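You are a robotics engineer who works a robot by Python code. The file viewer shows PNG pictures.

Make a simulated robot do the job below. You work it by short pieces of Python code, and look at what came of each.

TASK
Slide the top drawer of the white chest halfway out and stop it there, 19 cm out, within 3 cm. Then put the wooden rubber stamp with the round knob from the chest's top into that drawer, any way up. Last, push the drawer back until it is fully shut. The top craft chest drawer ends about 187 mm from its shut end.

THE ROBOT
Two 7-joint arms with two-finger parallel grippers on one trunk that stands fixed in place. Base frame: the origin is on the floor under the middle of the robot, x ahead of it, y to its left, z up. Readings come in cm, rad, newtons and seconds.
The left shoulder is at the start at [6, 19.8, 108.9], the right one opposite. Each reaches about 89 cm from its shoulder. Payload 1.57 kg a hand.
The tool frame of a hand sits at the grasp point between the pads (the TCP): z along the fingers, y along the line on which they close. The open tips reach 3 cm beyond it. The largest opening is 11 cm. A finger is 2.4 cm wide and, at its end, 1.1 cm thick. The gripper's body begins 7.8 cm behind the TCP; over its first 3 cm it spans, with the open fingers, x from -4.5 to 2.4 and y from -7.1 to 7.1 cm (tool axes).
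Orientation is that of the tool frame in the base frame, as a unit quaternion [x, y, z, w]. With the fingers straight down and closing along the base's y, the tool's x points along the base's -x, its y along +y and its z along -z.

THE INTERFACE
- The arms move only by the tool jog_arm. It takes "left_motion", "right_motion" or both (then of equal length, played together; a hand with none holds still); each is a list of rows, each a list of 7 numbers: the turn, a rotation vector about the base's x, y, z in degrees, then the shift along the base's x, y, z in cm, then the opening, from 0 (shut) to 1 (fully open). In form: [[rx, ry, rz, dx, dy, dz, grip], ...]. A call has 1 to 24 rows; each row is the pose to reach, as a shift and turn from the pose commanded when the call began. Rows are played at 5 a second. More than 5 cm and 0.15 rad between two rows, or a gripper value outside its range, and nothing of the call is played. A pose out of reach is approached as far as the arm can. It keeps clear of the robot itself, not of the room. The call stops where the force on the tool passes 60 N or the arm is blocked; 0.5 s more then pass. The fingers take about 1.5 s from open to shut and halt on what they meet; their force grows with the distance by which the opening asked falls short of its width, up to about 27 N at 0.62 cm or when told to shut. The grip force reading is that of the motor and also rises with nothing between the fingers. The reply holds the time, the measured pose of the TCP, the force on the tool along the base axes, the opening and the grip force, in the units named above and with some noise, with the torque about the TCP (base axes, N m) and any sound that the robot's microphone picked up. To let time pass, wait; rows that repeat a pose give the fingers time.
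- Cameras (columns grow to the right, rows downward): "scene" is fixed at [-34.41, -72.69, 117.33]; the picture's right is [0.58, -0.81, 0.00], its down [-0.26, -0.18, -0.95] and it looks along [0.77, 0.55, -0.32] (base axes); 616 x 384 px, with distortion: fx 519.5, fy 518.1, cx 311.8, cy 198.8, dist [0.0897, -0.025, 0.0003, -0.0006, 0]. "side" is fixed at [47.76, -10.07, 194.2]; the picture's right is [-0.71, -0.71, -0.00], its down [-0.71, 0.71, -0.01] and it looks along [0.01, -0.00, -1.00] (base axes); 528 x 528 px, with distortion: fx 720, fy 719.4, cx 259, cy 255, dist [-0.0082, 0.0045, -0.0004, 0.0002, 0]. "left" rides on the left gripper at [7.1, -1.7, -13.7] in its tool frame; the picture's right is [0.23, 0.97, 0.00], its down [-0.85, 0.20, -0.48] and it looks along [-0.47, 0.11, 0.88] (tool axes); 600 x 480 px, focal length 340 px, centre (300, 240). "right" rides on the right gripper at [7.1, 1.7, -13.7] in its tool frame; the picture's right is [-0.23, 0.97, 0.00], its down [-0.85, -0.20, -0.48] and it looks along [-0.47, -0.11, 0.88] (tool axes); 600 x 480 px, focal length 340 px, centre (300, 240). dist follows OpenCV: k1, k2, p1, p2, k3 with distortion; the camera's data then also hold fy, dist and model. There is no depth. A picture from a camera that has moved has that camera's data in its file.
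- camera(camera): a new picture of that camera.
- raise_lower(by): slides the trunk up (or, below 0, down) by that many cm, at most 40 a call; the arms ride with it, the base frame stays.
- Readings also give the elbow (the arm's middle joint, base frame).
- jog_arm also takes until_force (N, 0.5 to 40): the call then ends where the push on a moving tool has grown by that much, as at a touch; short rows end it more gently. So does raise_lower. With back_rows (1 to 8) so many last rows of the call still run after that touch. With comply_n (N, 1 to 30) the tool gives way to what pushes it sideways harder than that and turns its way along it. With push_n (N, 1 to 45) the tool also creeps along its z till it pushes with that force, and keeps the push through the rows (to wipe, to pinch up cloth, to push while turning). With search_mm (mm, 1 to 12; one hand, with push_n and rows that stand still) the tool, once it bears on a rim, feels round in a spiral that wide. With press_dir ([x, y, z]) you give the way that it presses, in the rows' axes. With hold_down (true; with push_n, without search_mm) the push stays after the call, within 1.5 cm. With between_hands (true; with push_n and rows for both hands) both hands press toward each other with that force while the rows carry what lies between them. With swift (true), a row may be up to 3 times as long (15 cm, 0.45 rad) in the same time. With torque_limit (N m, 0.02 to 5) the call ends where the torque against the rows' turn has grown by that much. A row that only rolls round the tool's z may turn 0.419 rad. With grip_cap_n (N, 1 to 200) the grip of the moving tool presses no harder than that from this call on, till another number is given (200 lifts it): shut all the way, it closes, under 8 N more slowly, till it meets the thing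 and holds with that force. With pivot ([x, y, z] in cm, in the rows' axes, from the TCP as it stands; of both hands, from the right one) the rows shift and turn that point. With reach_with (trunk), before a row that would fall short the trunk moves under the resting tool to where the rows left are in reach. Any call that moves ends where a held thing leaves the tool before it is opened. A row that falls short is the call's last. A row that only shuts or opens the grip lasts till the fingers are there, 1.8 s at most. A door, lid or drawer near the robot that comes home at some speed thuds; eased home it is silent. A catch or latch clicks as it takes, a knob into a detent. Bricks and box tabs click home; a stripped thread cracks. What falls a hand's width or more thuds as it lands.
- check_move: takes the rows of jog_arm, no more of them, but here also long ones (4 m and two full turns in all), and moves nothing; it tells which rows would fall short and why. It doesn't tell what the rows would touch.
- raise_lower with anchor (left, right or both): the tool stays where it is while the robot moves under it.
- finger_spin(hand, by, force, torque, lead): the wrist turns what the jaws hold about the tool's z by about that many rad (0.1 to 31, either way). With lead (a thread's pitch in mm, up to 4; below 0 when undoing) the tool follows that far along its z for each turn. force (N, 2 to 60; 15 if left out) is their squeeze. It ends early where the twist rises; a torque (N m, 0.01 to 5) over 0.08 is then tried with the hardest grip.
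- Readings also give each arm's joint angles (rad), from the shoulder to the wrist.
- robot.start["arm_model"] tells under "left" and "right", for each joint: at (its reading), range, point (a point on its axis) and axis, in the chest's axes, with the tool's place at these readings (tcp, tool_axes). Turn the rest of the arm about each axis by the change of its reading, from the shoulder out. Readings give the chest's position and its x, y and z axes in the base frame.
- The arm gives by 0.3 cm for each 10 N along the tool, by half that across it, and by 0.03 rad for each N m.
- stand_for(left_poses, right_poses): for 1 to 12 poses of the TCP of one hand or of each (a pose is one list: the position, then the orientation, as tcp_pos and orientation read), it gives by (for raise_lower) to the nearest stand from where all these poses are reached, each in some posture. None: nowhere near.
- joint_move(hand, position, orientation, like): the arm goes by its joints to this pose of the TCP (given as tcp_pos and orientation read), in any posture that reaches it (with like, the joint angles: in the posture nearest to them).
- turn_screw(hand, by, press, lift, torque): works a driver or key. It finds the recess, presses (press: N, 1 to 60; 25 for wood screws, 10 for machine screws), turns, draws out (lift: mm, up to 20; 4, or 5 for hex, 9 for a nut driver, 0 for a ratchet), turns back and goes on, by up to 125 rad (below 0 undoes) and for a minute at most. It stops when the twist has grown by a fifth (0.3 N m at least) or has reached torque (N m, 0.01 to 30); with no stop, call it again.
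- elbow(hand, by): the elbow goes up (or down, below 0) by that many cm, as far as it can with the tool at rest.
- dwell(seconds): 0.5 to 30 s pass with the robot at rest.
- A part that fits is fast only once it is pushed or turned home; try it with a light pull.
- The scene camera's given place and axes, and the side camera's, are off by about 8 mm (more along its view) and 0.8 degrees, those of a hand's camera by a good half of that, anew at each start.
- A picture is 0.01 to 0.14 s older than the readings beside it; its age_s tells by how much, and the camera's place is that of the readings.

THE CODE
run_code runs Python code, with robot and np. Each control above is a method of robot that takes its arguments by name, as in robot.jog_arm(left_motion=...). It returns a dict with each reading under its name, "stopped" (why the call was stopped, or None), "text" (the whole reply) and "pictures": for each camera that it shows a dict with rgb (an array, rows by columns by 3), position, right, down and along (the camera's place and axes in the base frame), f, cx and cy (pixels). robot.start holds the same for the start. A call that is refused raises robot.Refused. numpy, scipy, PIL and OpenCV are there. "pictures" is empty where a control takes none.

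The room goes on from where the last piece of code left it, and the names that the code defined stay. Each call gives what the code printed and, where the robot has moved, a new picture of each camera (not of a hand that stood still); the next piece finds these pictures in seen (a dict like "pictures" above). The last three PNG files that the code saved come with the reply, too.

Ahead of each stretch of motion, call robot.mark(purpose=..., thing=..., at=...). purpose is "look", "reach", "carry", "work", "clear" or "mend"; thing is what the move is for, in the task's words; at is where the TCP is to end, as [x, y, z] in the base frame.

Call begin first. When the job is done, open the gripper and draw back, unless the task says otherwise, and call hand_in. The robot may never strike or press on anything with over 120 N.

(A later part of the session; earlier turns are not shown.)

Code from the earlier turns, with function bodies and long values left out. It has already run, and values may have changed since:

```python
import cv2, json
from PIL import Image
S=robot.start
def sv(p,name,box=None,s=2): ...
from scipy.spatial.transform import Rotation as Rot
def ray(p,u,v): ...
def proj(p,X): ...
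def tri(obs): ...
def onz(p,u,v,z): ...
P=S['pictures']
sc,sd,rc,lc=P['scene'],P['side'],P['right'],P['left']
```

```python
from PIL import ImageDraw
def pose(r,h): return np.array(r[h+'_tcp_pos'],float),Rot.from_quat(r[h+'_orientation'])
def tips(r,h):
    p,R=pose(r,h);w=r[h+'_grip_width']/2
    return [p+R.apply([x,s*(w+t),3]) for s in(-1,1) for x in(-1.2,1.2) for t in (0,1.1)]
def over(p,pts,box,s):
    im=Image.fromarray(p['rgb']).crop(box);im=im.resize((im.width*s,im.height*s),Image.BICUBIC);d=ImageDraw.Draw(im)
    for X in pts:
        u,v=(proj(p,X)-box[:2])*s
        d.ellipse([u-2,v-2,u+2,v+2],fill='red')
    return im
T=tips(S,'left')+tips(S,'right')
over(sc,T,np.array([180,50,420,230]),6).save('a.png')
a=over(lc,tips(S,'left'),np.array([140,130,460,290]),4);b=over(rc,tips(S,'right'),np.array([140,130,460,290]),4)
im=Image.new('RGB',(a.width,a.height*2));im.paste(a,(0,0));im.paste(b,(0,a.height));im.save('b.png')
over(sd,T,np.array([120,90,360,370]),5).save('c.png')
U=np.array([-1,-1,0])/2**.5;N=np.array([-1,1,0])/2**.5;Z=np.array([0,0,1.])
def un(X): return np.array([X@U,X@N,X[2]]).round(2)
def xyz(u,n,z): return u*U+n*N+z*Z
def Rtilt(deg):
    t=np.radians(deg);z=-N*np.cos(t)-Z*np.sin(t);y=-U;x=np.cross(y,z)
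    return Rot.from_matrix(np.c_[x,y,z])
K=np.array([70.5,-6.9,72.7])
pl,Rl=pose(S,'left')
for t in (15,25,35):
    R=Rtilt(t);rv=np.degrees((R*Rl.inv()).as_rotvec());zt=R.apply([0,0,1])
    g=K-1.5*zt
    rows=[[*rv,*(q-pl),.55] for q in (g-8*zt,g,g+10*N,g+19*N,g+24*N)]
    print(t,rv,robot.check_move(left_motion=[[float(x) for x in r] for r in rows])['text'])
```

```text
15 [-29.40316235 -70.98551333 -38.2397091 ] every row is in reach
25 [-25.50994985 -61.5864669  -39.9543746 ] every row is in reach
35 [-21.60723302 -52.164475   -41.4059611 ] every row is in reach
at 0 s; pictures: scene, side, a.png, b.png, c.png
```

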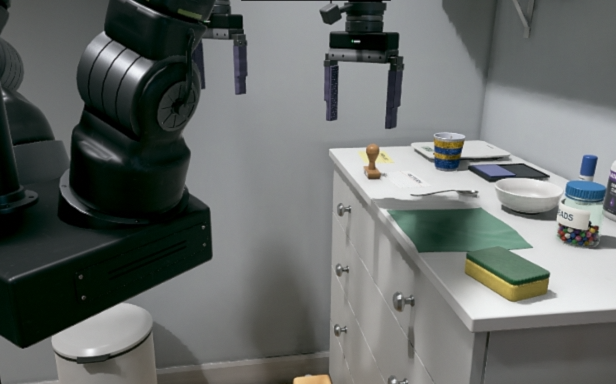

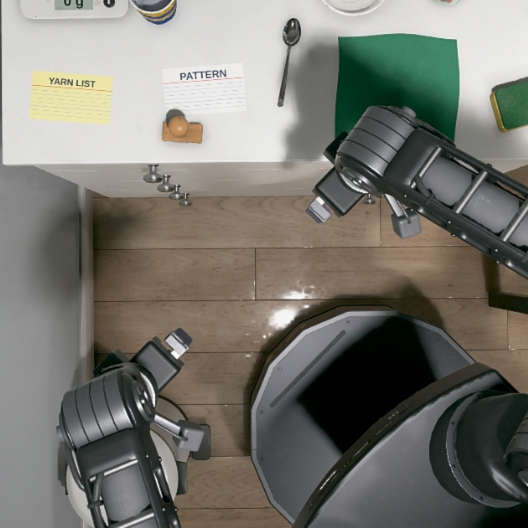

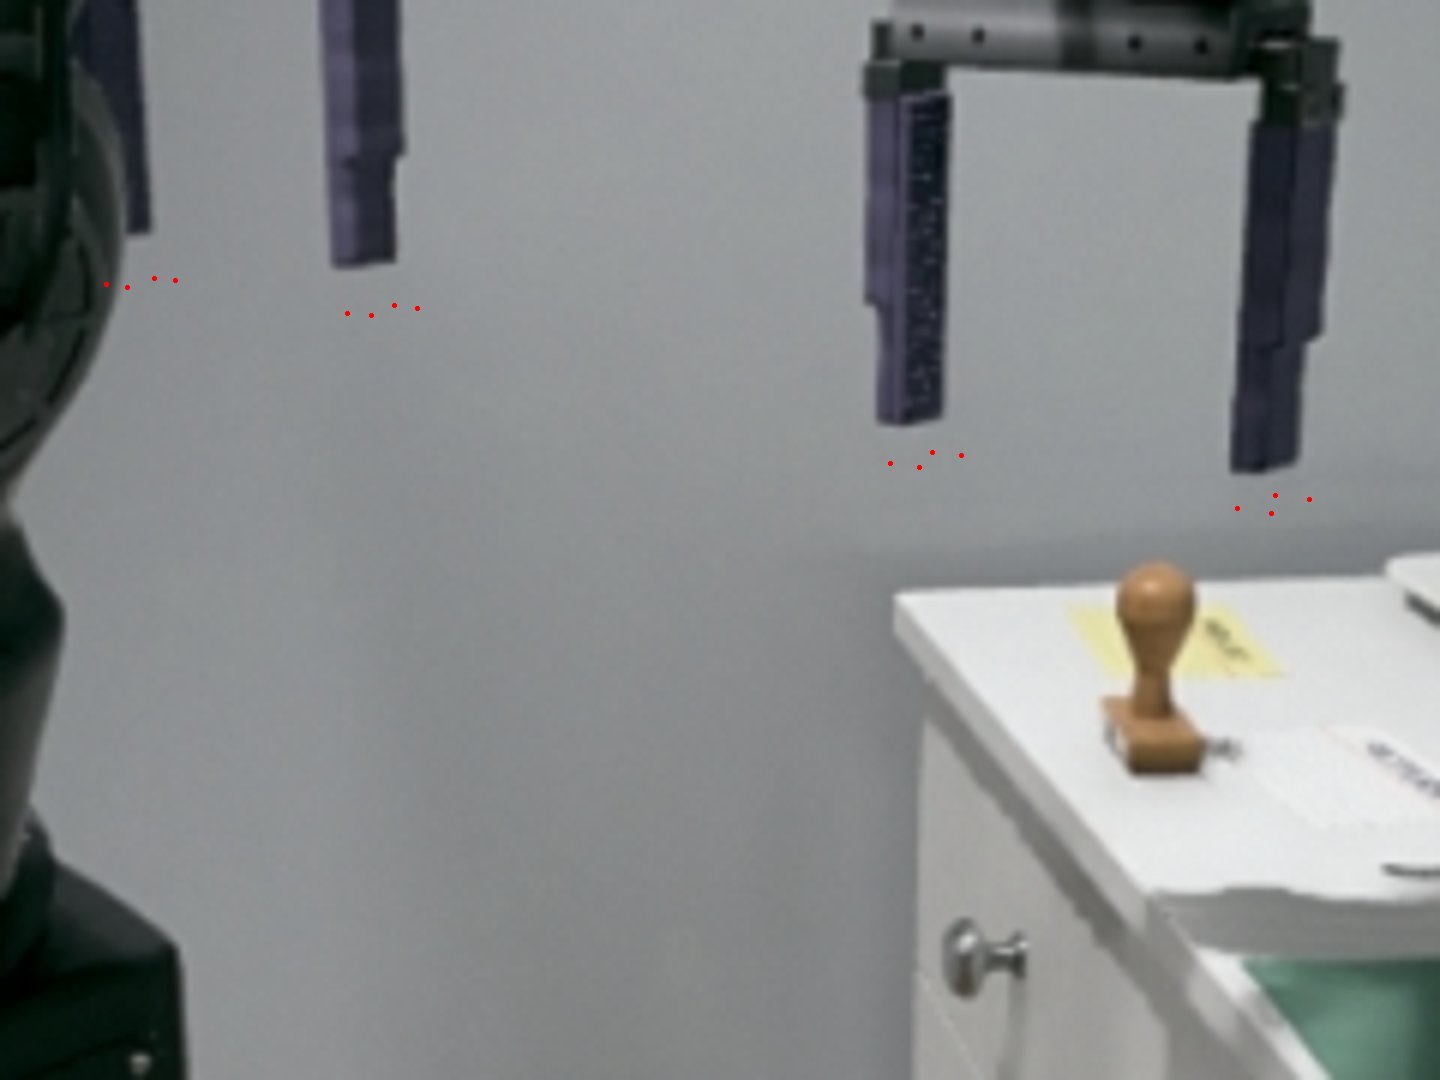

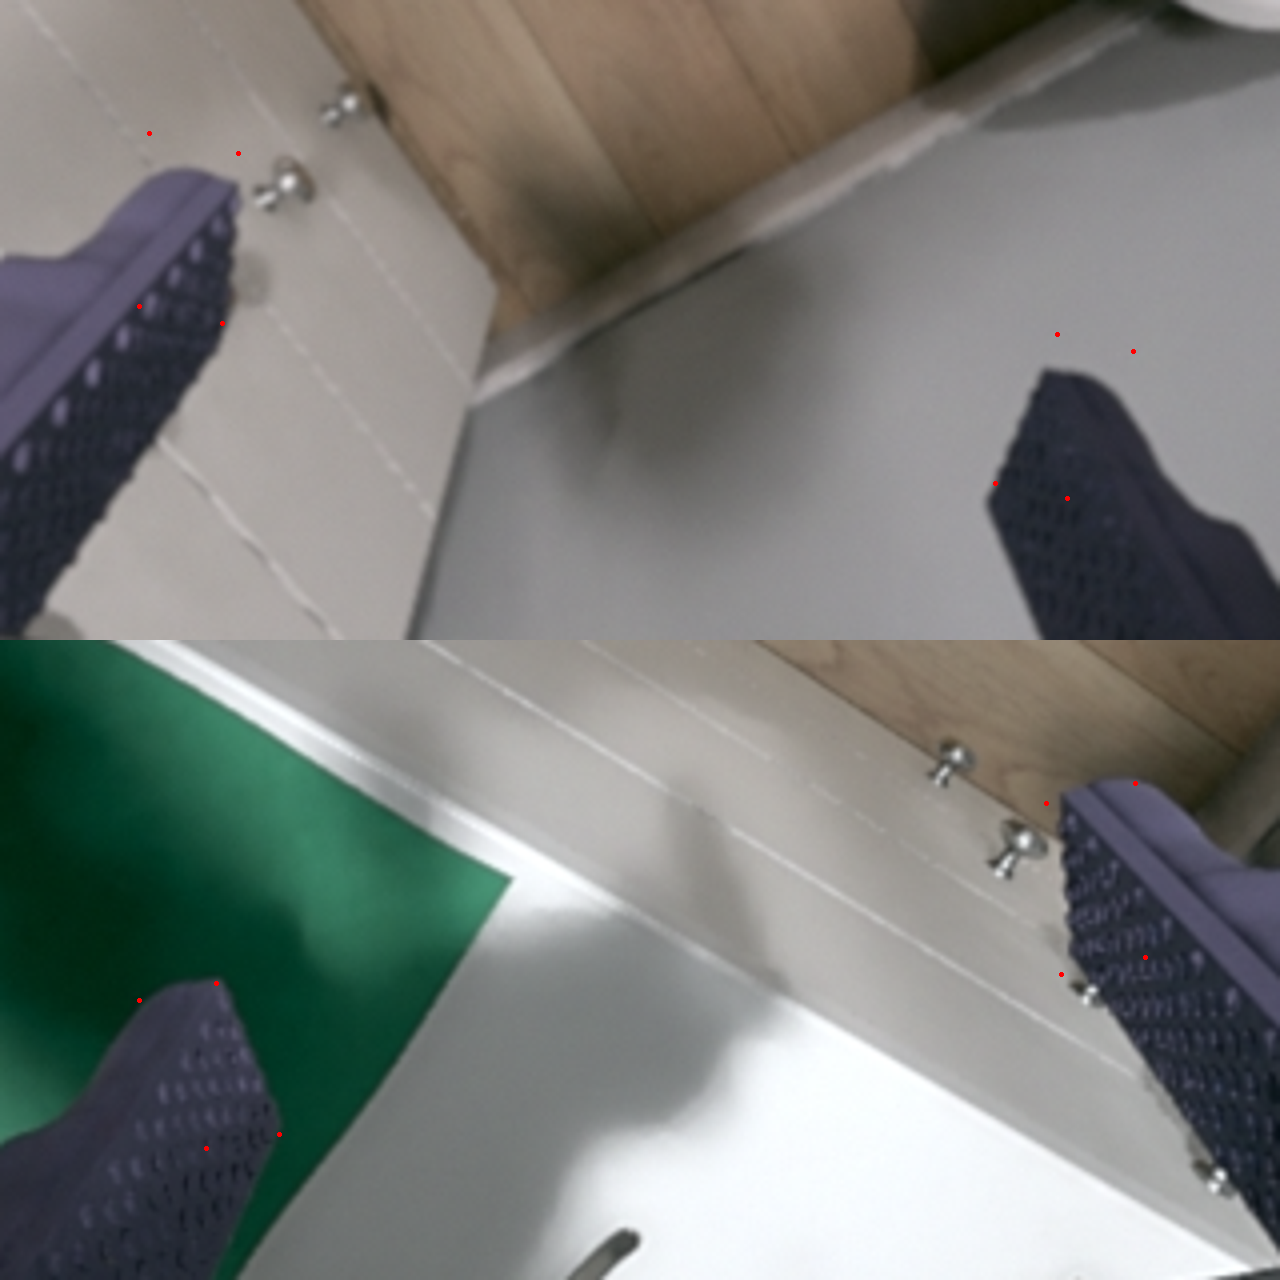

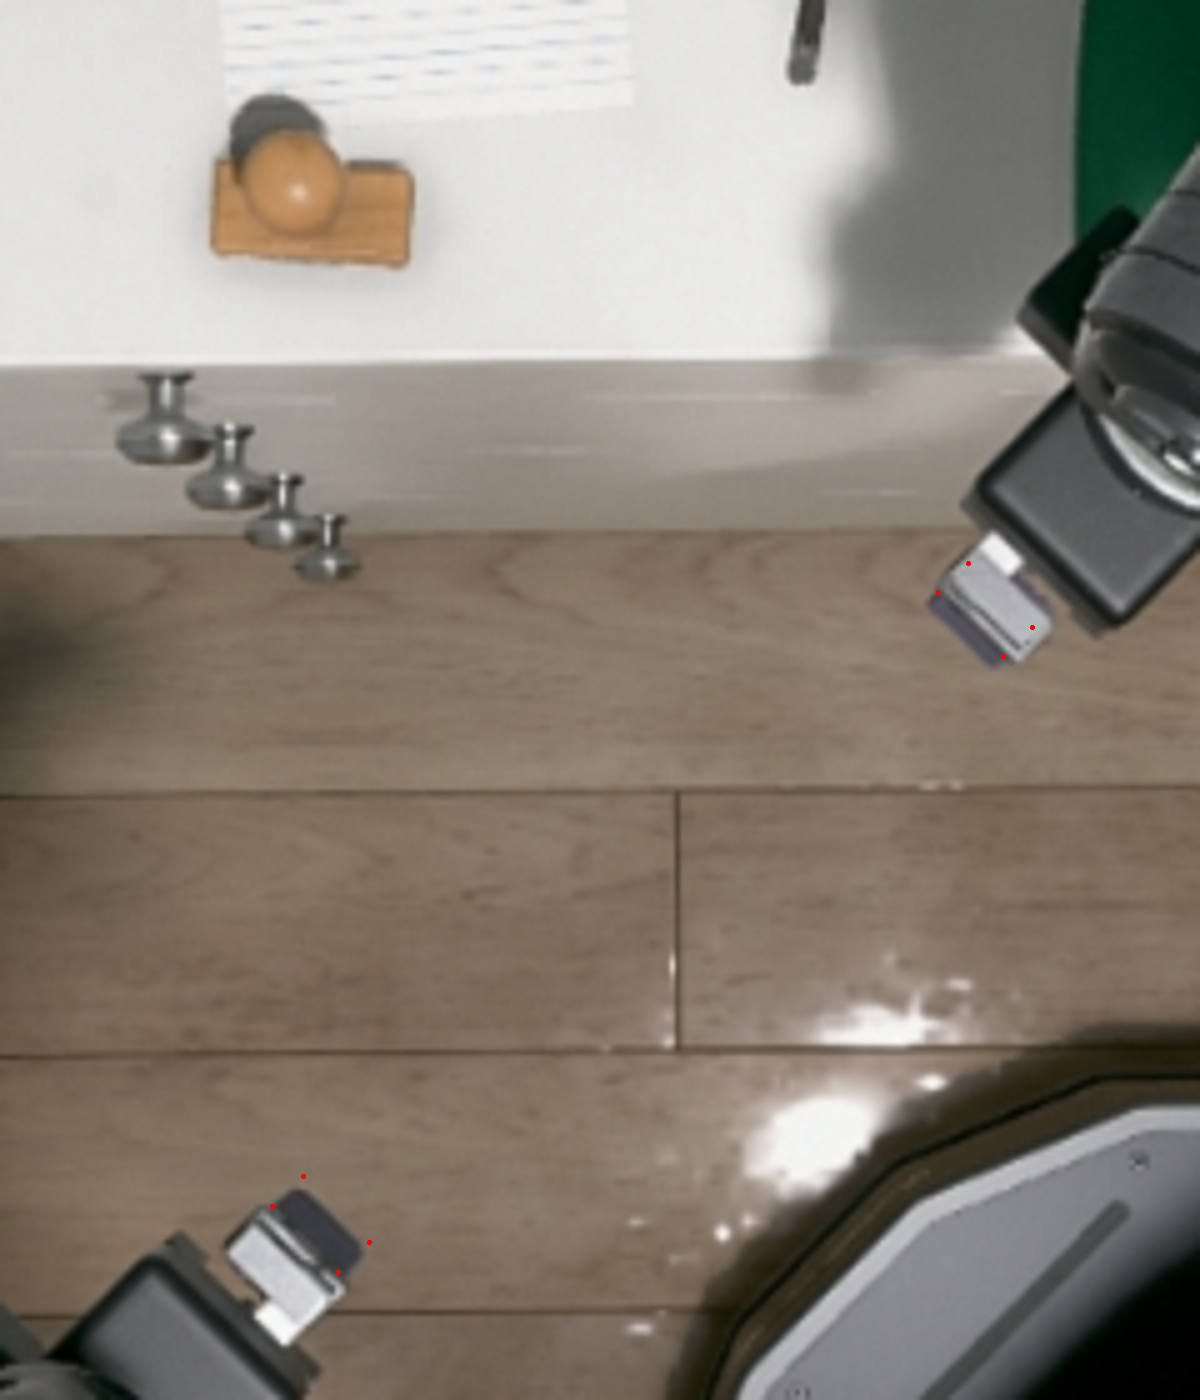

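```python
from scipy.optimize import least_squares
def adj(p,c):
    q=dict(p);M=np.c_[p['right'],p['down'],p['along']]
    M2=M@Rot.from_rotvec(np.radians(c[:3])).as_matrix()
    q['right'],q['down'],q['along']=M2.T;q['position']=np.array(p['position'])+M@c[3:];return q
def tp(r,h,v):
    p,R=pose(r,h);return p+R.apply(v)
known=[('scene',sc,tp(S,'left',[0,-6.05,3]),(240.5,94.0)),('scene',sc,tp(S,'left',[-1.1,5.5,3]),(180+152/6,50+231/6)),
('scene',sc,tp(S,'right',[0,6.05,3]),(331.7,120)),('scene',sc,tp(S,'right',[0,-6.05,3]),(390.8,127.7)),
('side',sd,tp(S,'left',[0,-6.6,2.7]),(120+332/5,90+1218/5)),
('left',lc,tp(S,'left',[1.1,-5.5,3]),(140+238/4,130+185/4)),('left',lc,tp(S,'left',[1.1,5.5,3]),(140+1046/4,130+369/4)),('left',lc,tp(S,'left',[-1.1,5.5,3]),(140+987/4,130+501/4)),
('right',rc,tp(S,'right',[1.1,-5.5,3]),(140+220/4,130+339/4)),('right',rc,tp(S,'right',[-1.1,-5.5,3]),(140+283/4,130+486/4)),
('right',rc,tp(S,'right',[1.1,5.5,3]),(140+1062/4,130+153/4)),('right',rc,tp(S,'right',[-1.1,5.5,3]),(140+1072/4,130+315/4))]
def o3(n,u,v): return (n,P[n],(u/3,v/3))
shared={'K':[('scene',sc,(180+964/6,50+958/6)),('side',sd,(120+164/5,90+441/5))],
'K2':[o3('scene',1018,810),('side',sd,(120+229/5,90+490/5))],
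'K3':[o3('scene',1013,991),('side',sd,(120+284/5,90+531/5)),('right',rc,(140+1023/4,130+200/4)),('left',lc,(140+293/4,130+178/4))],
'K4':[('side',sd,(120+327/5,90+565/5)),('right',rc,(140+956/4,130+116/4)),('left',lc,(140+353/4,130+101/4))],
'R1':[o3('scene',1196,905),o3('right',510,236)],
'R4':[o3('side',1106,602),o3('right',720,200)],
'stamp':[('scene',sc,(180+1156/6,50+602/6)),('side',sd,(120+293/5,90+182/5))],
'corner':[o3('scene',988,447),o3('side',9,494)],
'spoon':[o3('scene',1233,585),o3('side',841,318),o3('right',895,835)],
'c1':[o3('scene',1445,624),o3('side',1015,110),o3('right',573,920)],
'c2':[o3('scene',1600,742),o3('side',1371,119),o3('right',111,700)],
'c3':[o3('scene',1161,629),o3('right',805,569)],
'c4':[o3('scene',1256,757),o3('right',271,239)]}
cams=['scene','side','left','right']
def BA():
    names=list(shared)
    x0=np.r_[np.zeros(24),np.concatenate([tri([(o[1],*o[2]) for o in shared[n]])[0] for n in names])]
    def res(x):
        C={c:x[6*i:6*i+6] for i,c in enumerate(cams)};r=[]
        for c in cams:
            k=1 if c in('scene','side') else .55
            r+=list(C[c]/(k*np.array([.5,.5,.5,.5,.5,.9])))
        for c,p,X,uv in known: r+=list((proj(adj(p,C[c]),X)-uv)/(0.7 if c in('scene','side') else 1.5))
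        for j,n in enumerate(names):
            for c,p,uv in shared[n]: r+=list((proj(adj(p,C[c]),x[24+3*j:27+3*j])-uv)/.7)
        return np.array(r)
    s=least_squares(res,x0,loss='soft_l1')
    C={c:s.x[6*i:6*i+6] for i,c in enumerate(cams)};X={n:s.x[24+3*j:27+3*j] for j,n in enumerate(names)}
    print('rms',np.sqrt(np.mean(s.fun**2)).round(2),'max',np.abs(s.fun).max().round(2))
    for c in cams: print(c,C[c].round(2))
    for n in names: print(n,X[n].round(2),un(X[n]))
    return C,X
C,X=BA()
sd2=adj(sd,C['side']);sc2=adj(sc,C['scene']);rc2=adj(rc,C['right'])
zt=X['corner'][2]
for uv in[(9,494),(400,489),(850,483),(1500,476)]: print('edge',un(onz(sd2,uv[0]/3,uv[1]/3,zt)))
print('knob base',un(onz(sd2,120+166/5,90+374/5,X['K'][2])),'front',un(onz(sd2,120+164/5,90+463/5,X['K'][2])),'sides',un(onz(sd2,120+116/5,90+441/5,X['K'][2])),un(onz(sd2,120+212/5,90+441/5,X['K'][2])))
for uv in[(290,747),(1400,738),(290,904),(1460,894)]: print('floor',un(onz(sd2,uv[0]/3,uv[1]/3,0)))
```

```text
rms 0.4 max 1.35
scene [-0.67  0.11 -0.37  0.4  -0.    1.08]
side [ 0.09  0.02  0.43  0.17 -0.04 -0.47]
left [-0.04 -0.24 -0.24  0.15 -0.32 -0.23]
right [ 0.22  0.11  0.12 -0.13  0.2   0.16]
K [70.92 -7.43 71.27] [-44.89 -55.4   71.27]
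K2 [70.96 -7.47 54.35] [-44.89 -55.46  54.35]
K3 [70.96 -7.5  36.04] [-44.87 -55.48  36.04]
K4 [71.27 -7.48 15.87] [-45.1  -55.68  15.87]
R1 [ 38.72 -39.63  71.45] [  0.64 -55.4   71.45]
R4 [ 38.55 -42.13   2.18] [  2.53 -57.05   2.18]
stamp [ 70.46 -15.98  87.99] [-38.52 -61.12  87.99]
corner [87.36  7.36 81.55] [-66.98 -56.56  81.55]
spoon [ 62.61 -29.79  82.02] [-23.21 -65.34  82.02]
c1 [ 63.83 -43.99  81.87] [-14.03 -76.24  81.87]
c2 [ 50.18 -56.7   81.95] [  4.61 -75.58  81.95]
c3 [ 50.97 -30.24  82.32] [-14.66 -57.42  82.32]
c4 [ 37.49 -42.94  82.02] [  3.86 -56.87  82.02]
edge [-66.99 -56.51  81.55]
edge [-46.42 -56.61  81.55]
edge [-22.8  -56.75  81.55]
edge [ 11.28 -56.86  81.55]
knob base [-44.82 -57.7   71.27] front [-44.9  -54.64  71.27] sides [-46.55 -55.41  71.27] [-43.25 -55.39  71.27]
floor [-70.85 -44.68   0.  ]
floor [ 29.24 -44.75   0.  ]
floor [-70.93 -30.51   0.  ]
floor [ 34.51 -30.64   0.  ]
at 0 s; pictures: none, as the robot has not moved
```

```python
K=X['K'].copy();K[2]=71.35
cmd={h:[*pose(S,h),1.0] for h in('left','right')}
def ease(t): return t*t*(3-2*t)
def mkrows(h,poses):
    p0,R0,_=cmd[h]
    return [[float(x) for x in(*np.degrees((R*R0.inv()).as_rotvec()),*(p-p0),g)] for p,R,g in poses]
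def curve(h,ctrl,R1=None,g1=None,n=12,start=None):
    from math import comb
    p0,R0,g0=start or cmd[h];R1=R0 if R1 is None else R1;g1=g0 if g1 is None else g1
    c=[p0]+list(ctrl);m=len(c)-1;rv=(R1*R0.inv()).as_rotvec();out=[]
    for i in range(1,n+1):
        s=ease(i/n)
        out.append((sum(comb(m,k)*s**k*(1-s)**(m-k)*c[k] for k in range(m+1)),Rot.from_rotvec(rv*s)*R0,g0+(g1-g0)*s))
    return out
def steps(h,poses):
    a=[tuple(cmd[h])]+list(poses)
    return max(np.linalg.norm(b[0]-c[0]) for b,c in zip(a,a[1:])),max((b[1]*c[1].inv()).magnitude() for b,c in zip(a,a[1:]))
def go(left=None,right=None,**kw):
    m={h:p for h,p in(('left',left),('right',right)) if p}
    r=robot.jog_arm(**{h+'_motion':mkrows(h,p) for h,p in m.items()},**kw)
    for h,p in m.items():
        cmd[h]=list(p[-1]) if not r['stopped'] and 'comply_n' not in kw else [*pose(r,h),p[-1][2]]
    print(r['text'])
    for h in m: print(h,'unz',un(pose(r,h)[0]),'cmd',un(cmd[h][0]))
    return r
RL=Rtilt(25);zt=RL.apply([0,0,1])
G=K-1.55*zt;pre=G-5.5*zt
ps=curve('left',[pre-8*zt,pre],RL,.55,n=16);print(steps('left',ps))
print(robot.check_move(left_motion=mkrows('left',ps))['text'])
robot.mark(purpose='reach',thing='knob of the top drawer',at=G.round(1).tolist())
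r1=go(left=ps)
```

```text
(np.float64(4.095731979898168), 0.12650256794961054)
every row is in reach
time_s: 3.6
left_tcp_pos: [66.22, -2.74, 74.3]
left_orientation: [0.322, 0.779, -0.208, 0.496]
left_force: [0.4, -0.4, -0.3]
left_wrist_torque: [0.03, -0.01, -0.03]
left_grip_width: 6.09
left_grasp_force: 0.0
left_joint angles: [0.161, 1.29, 0.15, 1.536, -0.918, -0.585, -0.103]
left_elbow: [36.51, 25.62, 112.47]
right_tcp_pos: [46.99, -25.93, 102.07]
right_orientation: [0.001, 1.0, 0.001, 0.0]
right_force: [-0.4, 0.5, 0.0]
right_wrist_torque: [-0.02, -0.02, 0.0]
right_grip_width: 10.99
right_grasp_force: 0.1
right_joint angles: [-0.089, 0.176, -0.091, 1.841, -0.367, 1.152, 0.154]
right_elbow: [15.23, -29.62, 137.09]
left joints allow a turn about the tool's z of: [4.014, -6.283]
trunk travel left (down, up): [-53.7, 5.3]
chest position: [0.26, -0.0, 108.85]
chest axes: [[1.0, 0.0, -0.002], [0.0, 1.0, 0.0003], [0.002, -0.0003, 1.0]]
left unz [-44.89 -48.76  74.3 ] cmd [-44.89 -49.01  74.33]
at 4 s; pictures: scene, left, side
```

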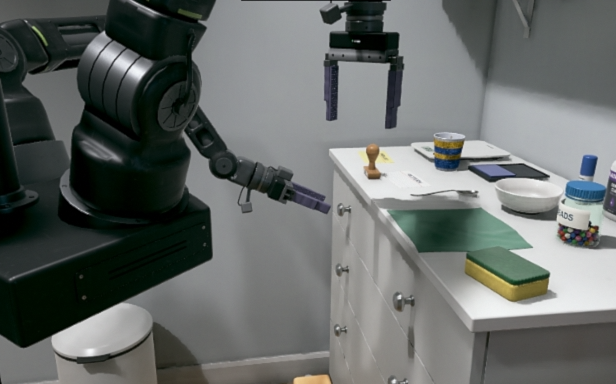

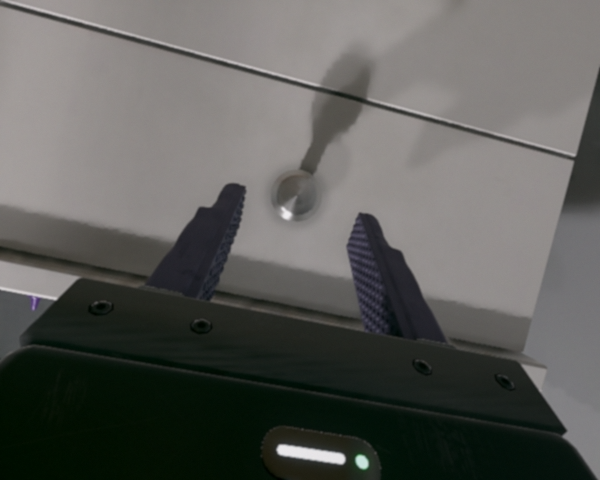

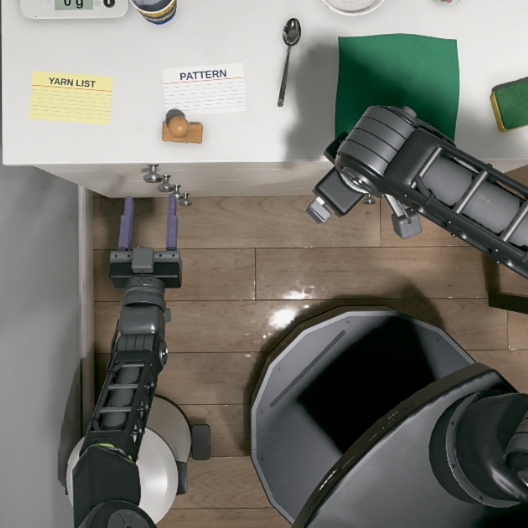

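```python
s1=dict(seen)
l1=adj(s1['left'],C['left']);print(proj(l1,K))
T=tips(r1,'left')+[K]
over(l1,T,np.array([200,130,420,290]),5).save('a.png')
over(adj(s1['scene'],C['scene']),T,np.array([270,160,380,240]),10).save('b.png')
over(adj(s1['side'],C['side']),T,np.array([100,150,210,250]),10).save('c.png')
```

```text
[301.09480868 192.62763128]
at 4 s; pictures: a.png, b.png, c.png
```

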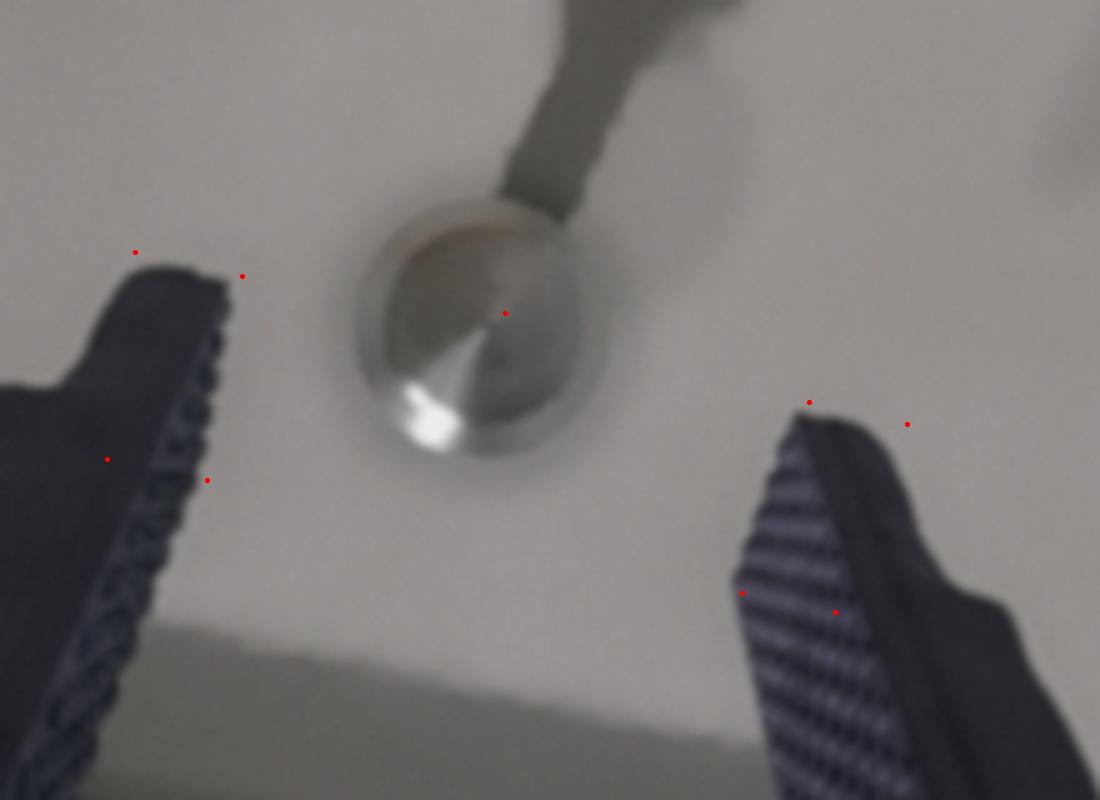

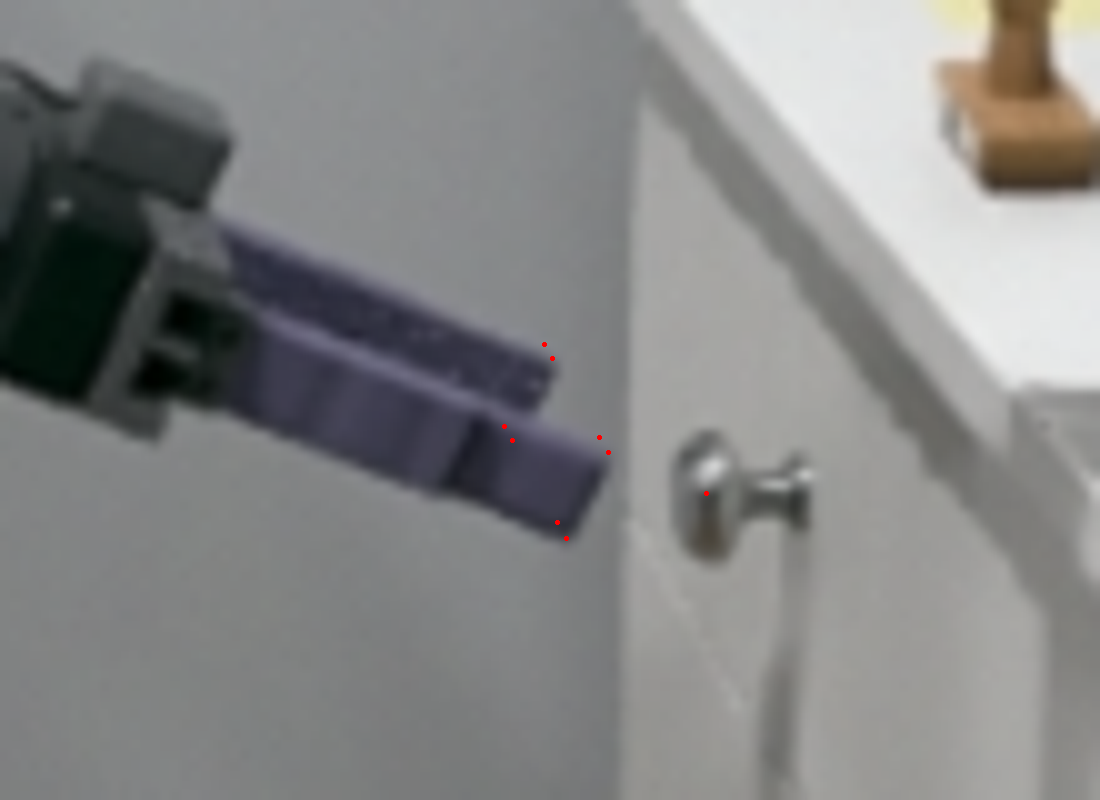

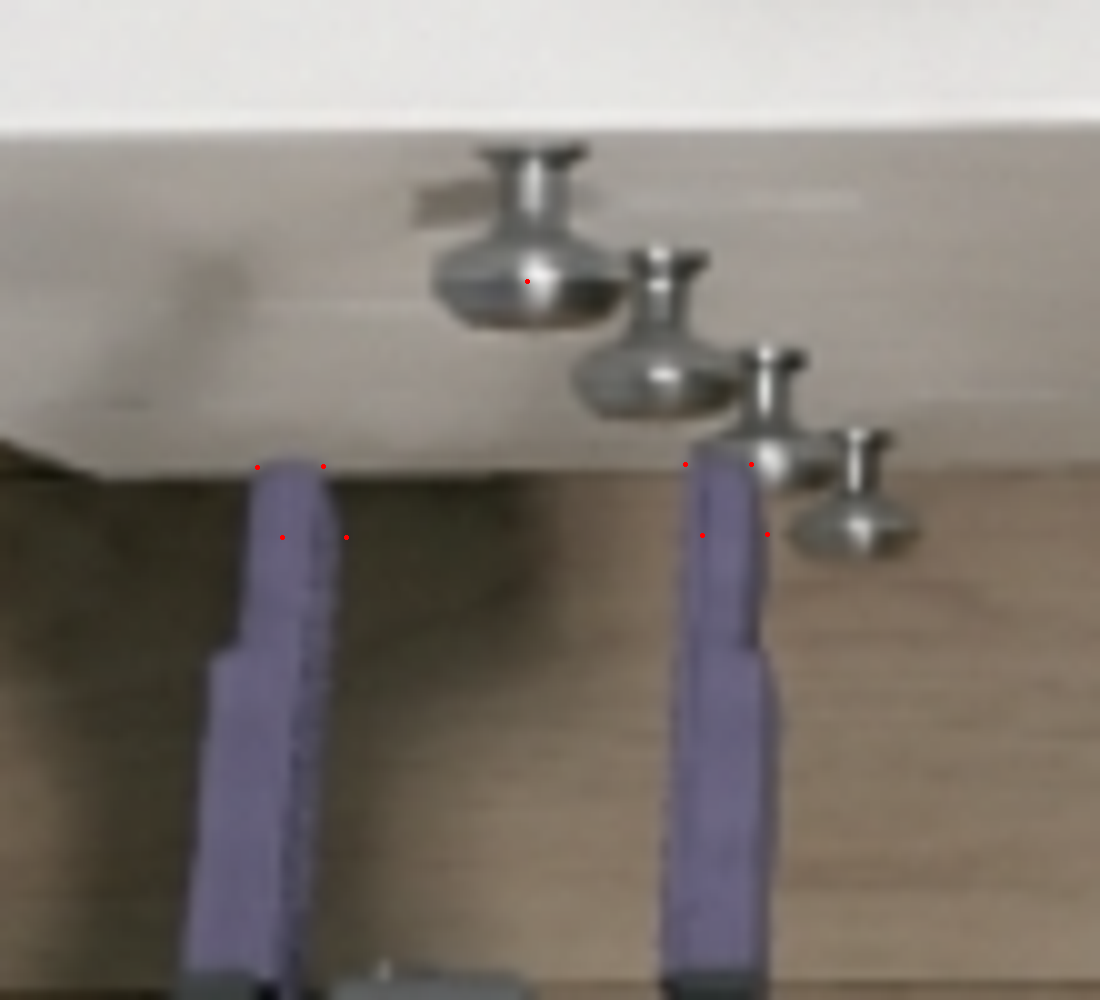

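```python
K=K+0.13*U+0.08*Z
G=K-1.55*zt
ps=curve('left',[G],RL,.45,n=5)+[(G,RL,0.0)]
robot.mark(purpose='reach',thing='knob of the top drawer',at=G.round(1).tolist())
r2=go(left=ps)
```

```text
time_s: 6.2
left_tcp_pos: [69.72, -6.56, 72.02]
left_orientation: [0.322, 0.778, -0.208, 0.497]
left_force: [-1.4, -1.6, 0.9]
left_wrist_torque: [0.18, -0.21, 0.27]
left_grip_width: 3.42
left_grasp_force: 26.4
left_joint angles: [0.112, 1.452, 0.18, 1.279, -0.983, -0.503, -0.014]
left_elbow: [36.99, 22.39, 108.09]
right_tcp_pos: [46.98, -25.96, 102.06]
right_orientation: [0.001, 1.0, 0.001, 0.0]
right_force: [0.6, -0.1, -0.4]
right_wrist_torque: [-0.01, 0.04, 0.01]
right_grip_width: 10.99
right_grasp_force: 0.1
right_joint angles: [-0.089, 0.176, -0.091, 1.84, -0.367, 1.152, 0.154]
right_elbow: [15.23, -29.62, 137.09]
left joints allow a turn about the tool's z of: [4.014, -6.283]
trunk travel left (down, up): [-53.7, 5.3]
chest position: [0.25, -0.03, 108.85]
chest axes: [[1.0, -0.0001, -0.0019], [0.0001, 1.0, 0.0006], [0.0019, -0.0006, 1.0]]
left unz [-44.66 -53.94  72.02] cmd [-44.76 -54.    72.09]
at 6 s; pictures: scene, left, side
```

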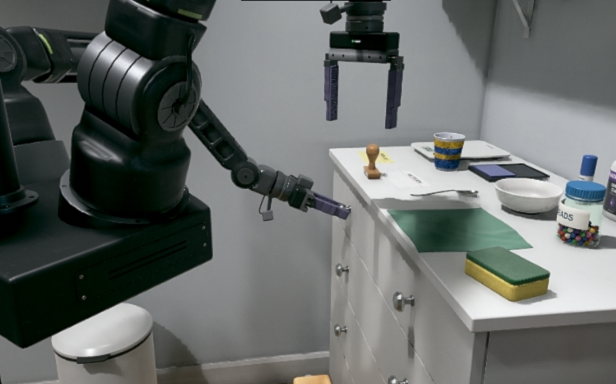

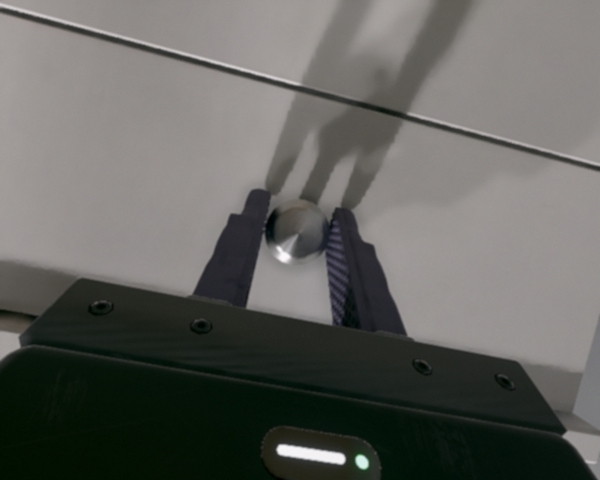

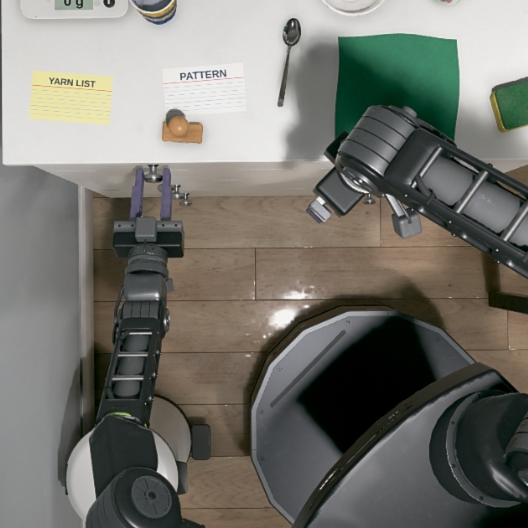

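```python
s2=dict(seen)
G=G+0.1*U
OUT=G+18.9*N
ps=curve('left',[OUT],n=16)+[(OUT,RL,0.0)]
print(robot.check_move(left_motion=mkrows('left',ps))['text'])
robot.mark(purpose='work',thing='top drawer of the white chest',at=OUT.round(1).tolist())
r3=go(left=ps)
```

```text
every row is in reach
time_s: 9.7
left_tcp_pos: [56.49, 6.75, 72.06]
left_orientation: [0.321, 0.779, -0.206, 0.499]
left_force: [4.5, -3.0, 0.0]
left_wrist_torque: [-0.18, 0.08, -0.33]
left_grip_width: 3.42
left_grasp_force: 26.9
left_joint angles: [0.354, 1.166, 0.035, 1.881, -1.011, -0.836, -0.234]
left_elbow: [33.87, 32.3, 113.83]
right_tcp_pos: [47.0, -25.92, 102.06]
right_orientation: [0.001, 1.0, 0.0, 0.0]
right_force: [0.0, 0.5, -0.7]
right_wrist_torque: [0.0, 0.01, -0.01]
right_grip_width: 10.99
right_grasp_force: 0.0
right_joint angles: [-0.089, 0.176, -0.091, 1.841, -0.367, 1.152, 0.154]
right_elbow: [15.23, -29.62, 137.09]
left joints allow a turn about the tool's z of: [3.316, -6.283]
trunk travel left (down, up): [-53.7, 5.3]
chest position: [0.28, 0.02, 108.85]
chest axes: [[1.0, 0.0, -0.0022], [0.0, 1.0, 0.0002], [0.0022, -0.0002, 1.0]]
left unz [-44.72 -35.17  72.06] cmd [-44.66 -35.1   72.09]
at 10 s; pictures: scene, left, side
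```

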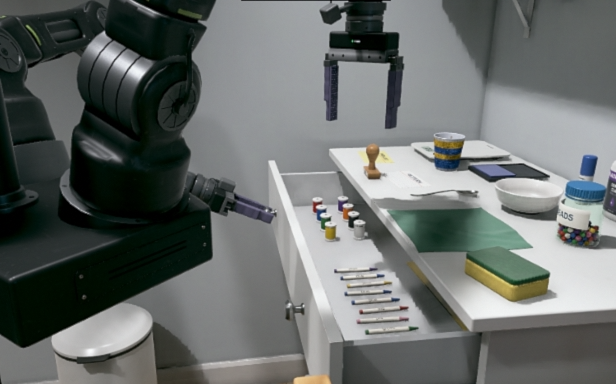

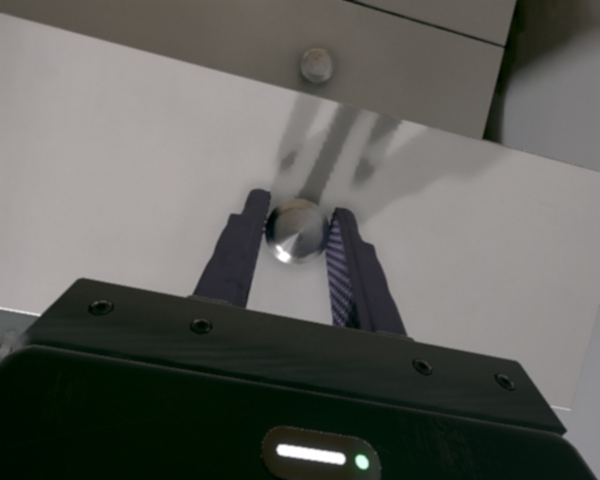

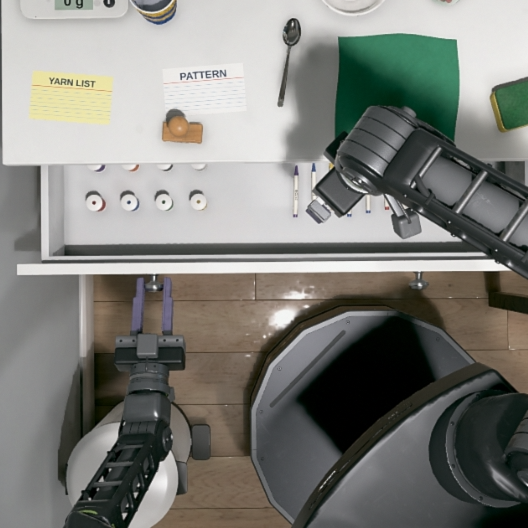

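```python
s3=dict(seen)
sc3=adj(s3['scene'],C['scene']);sd3=adj(s3['side'],C['side'])
sv(sc3,'a.png',(250,130,500,380),6);sv(sd3,'b.png',(0,90,360,310),5)
print('knob base',un(onz(sd3,154,276,71.4)))
print('right knob',un(onz(sd3,419,285,71.4)))
```

```text
knob base [-44.77 -38.6   71.4 ]
right knob [  0.58 -36.73  71.4 ]
at 10 s; pictures: a.png, b.png
```

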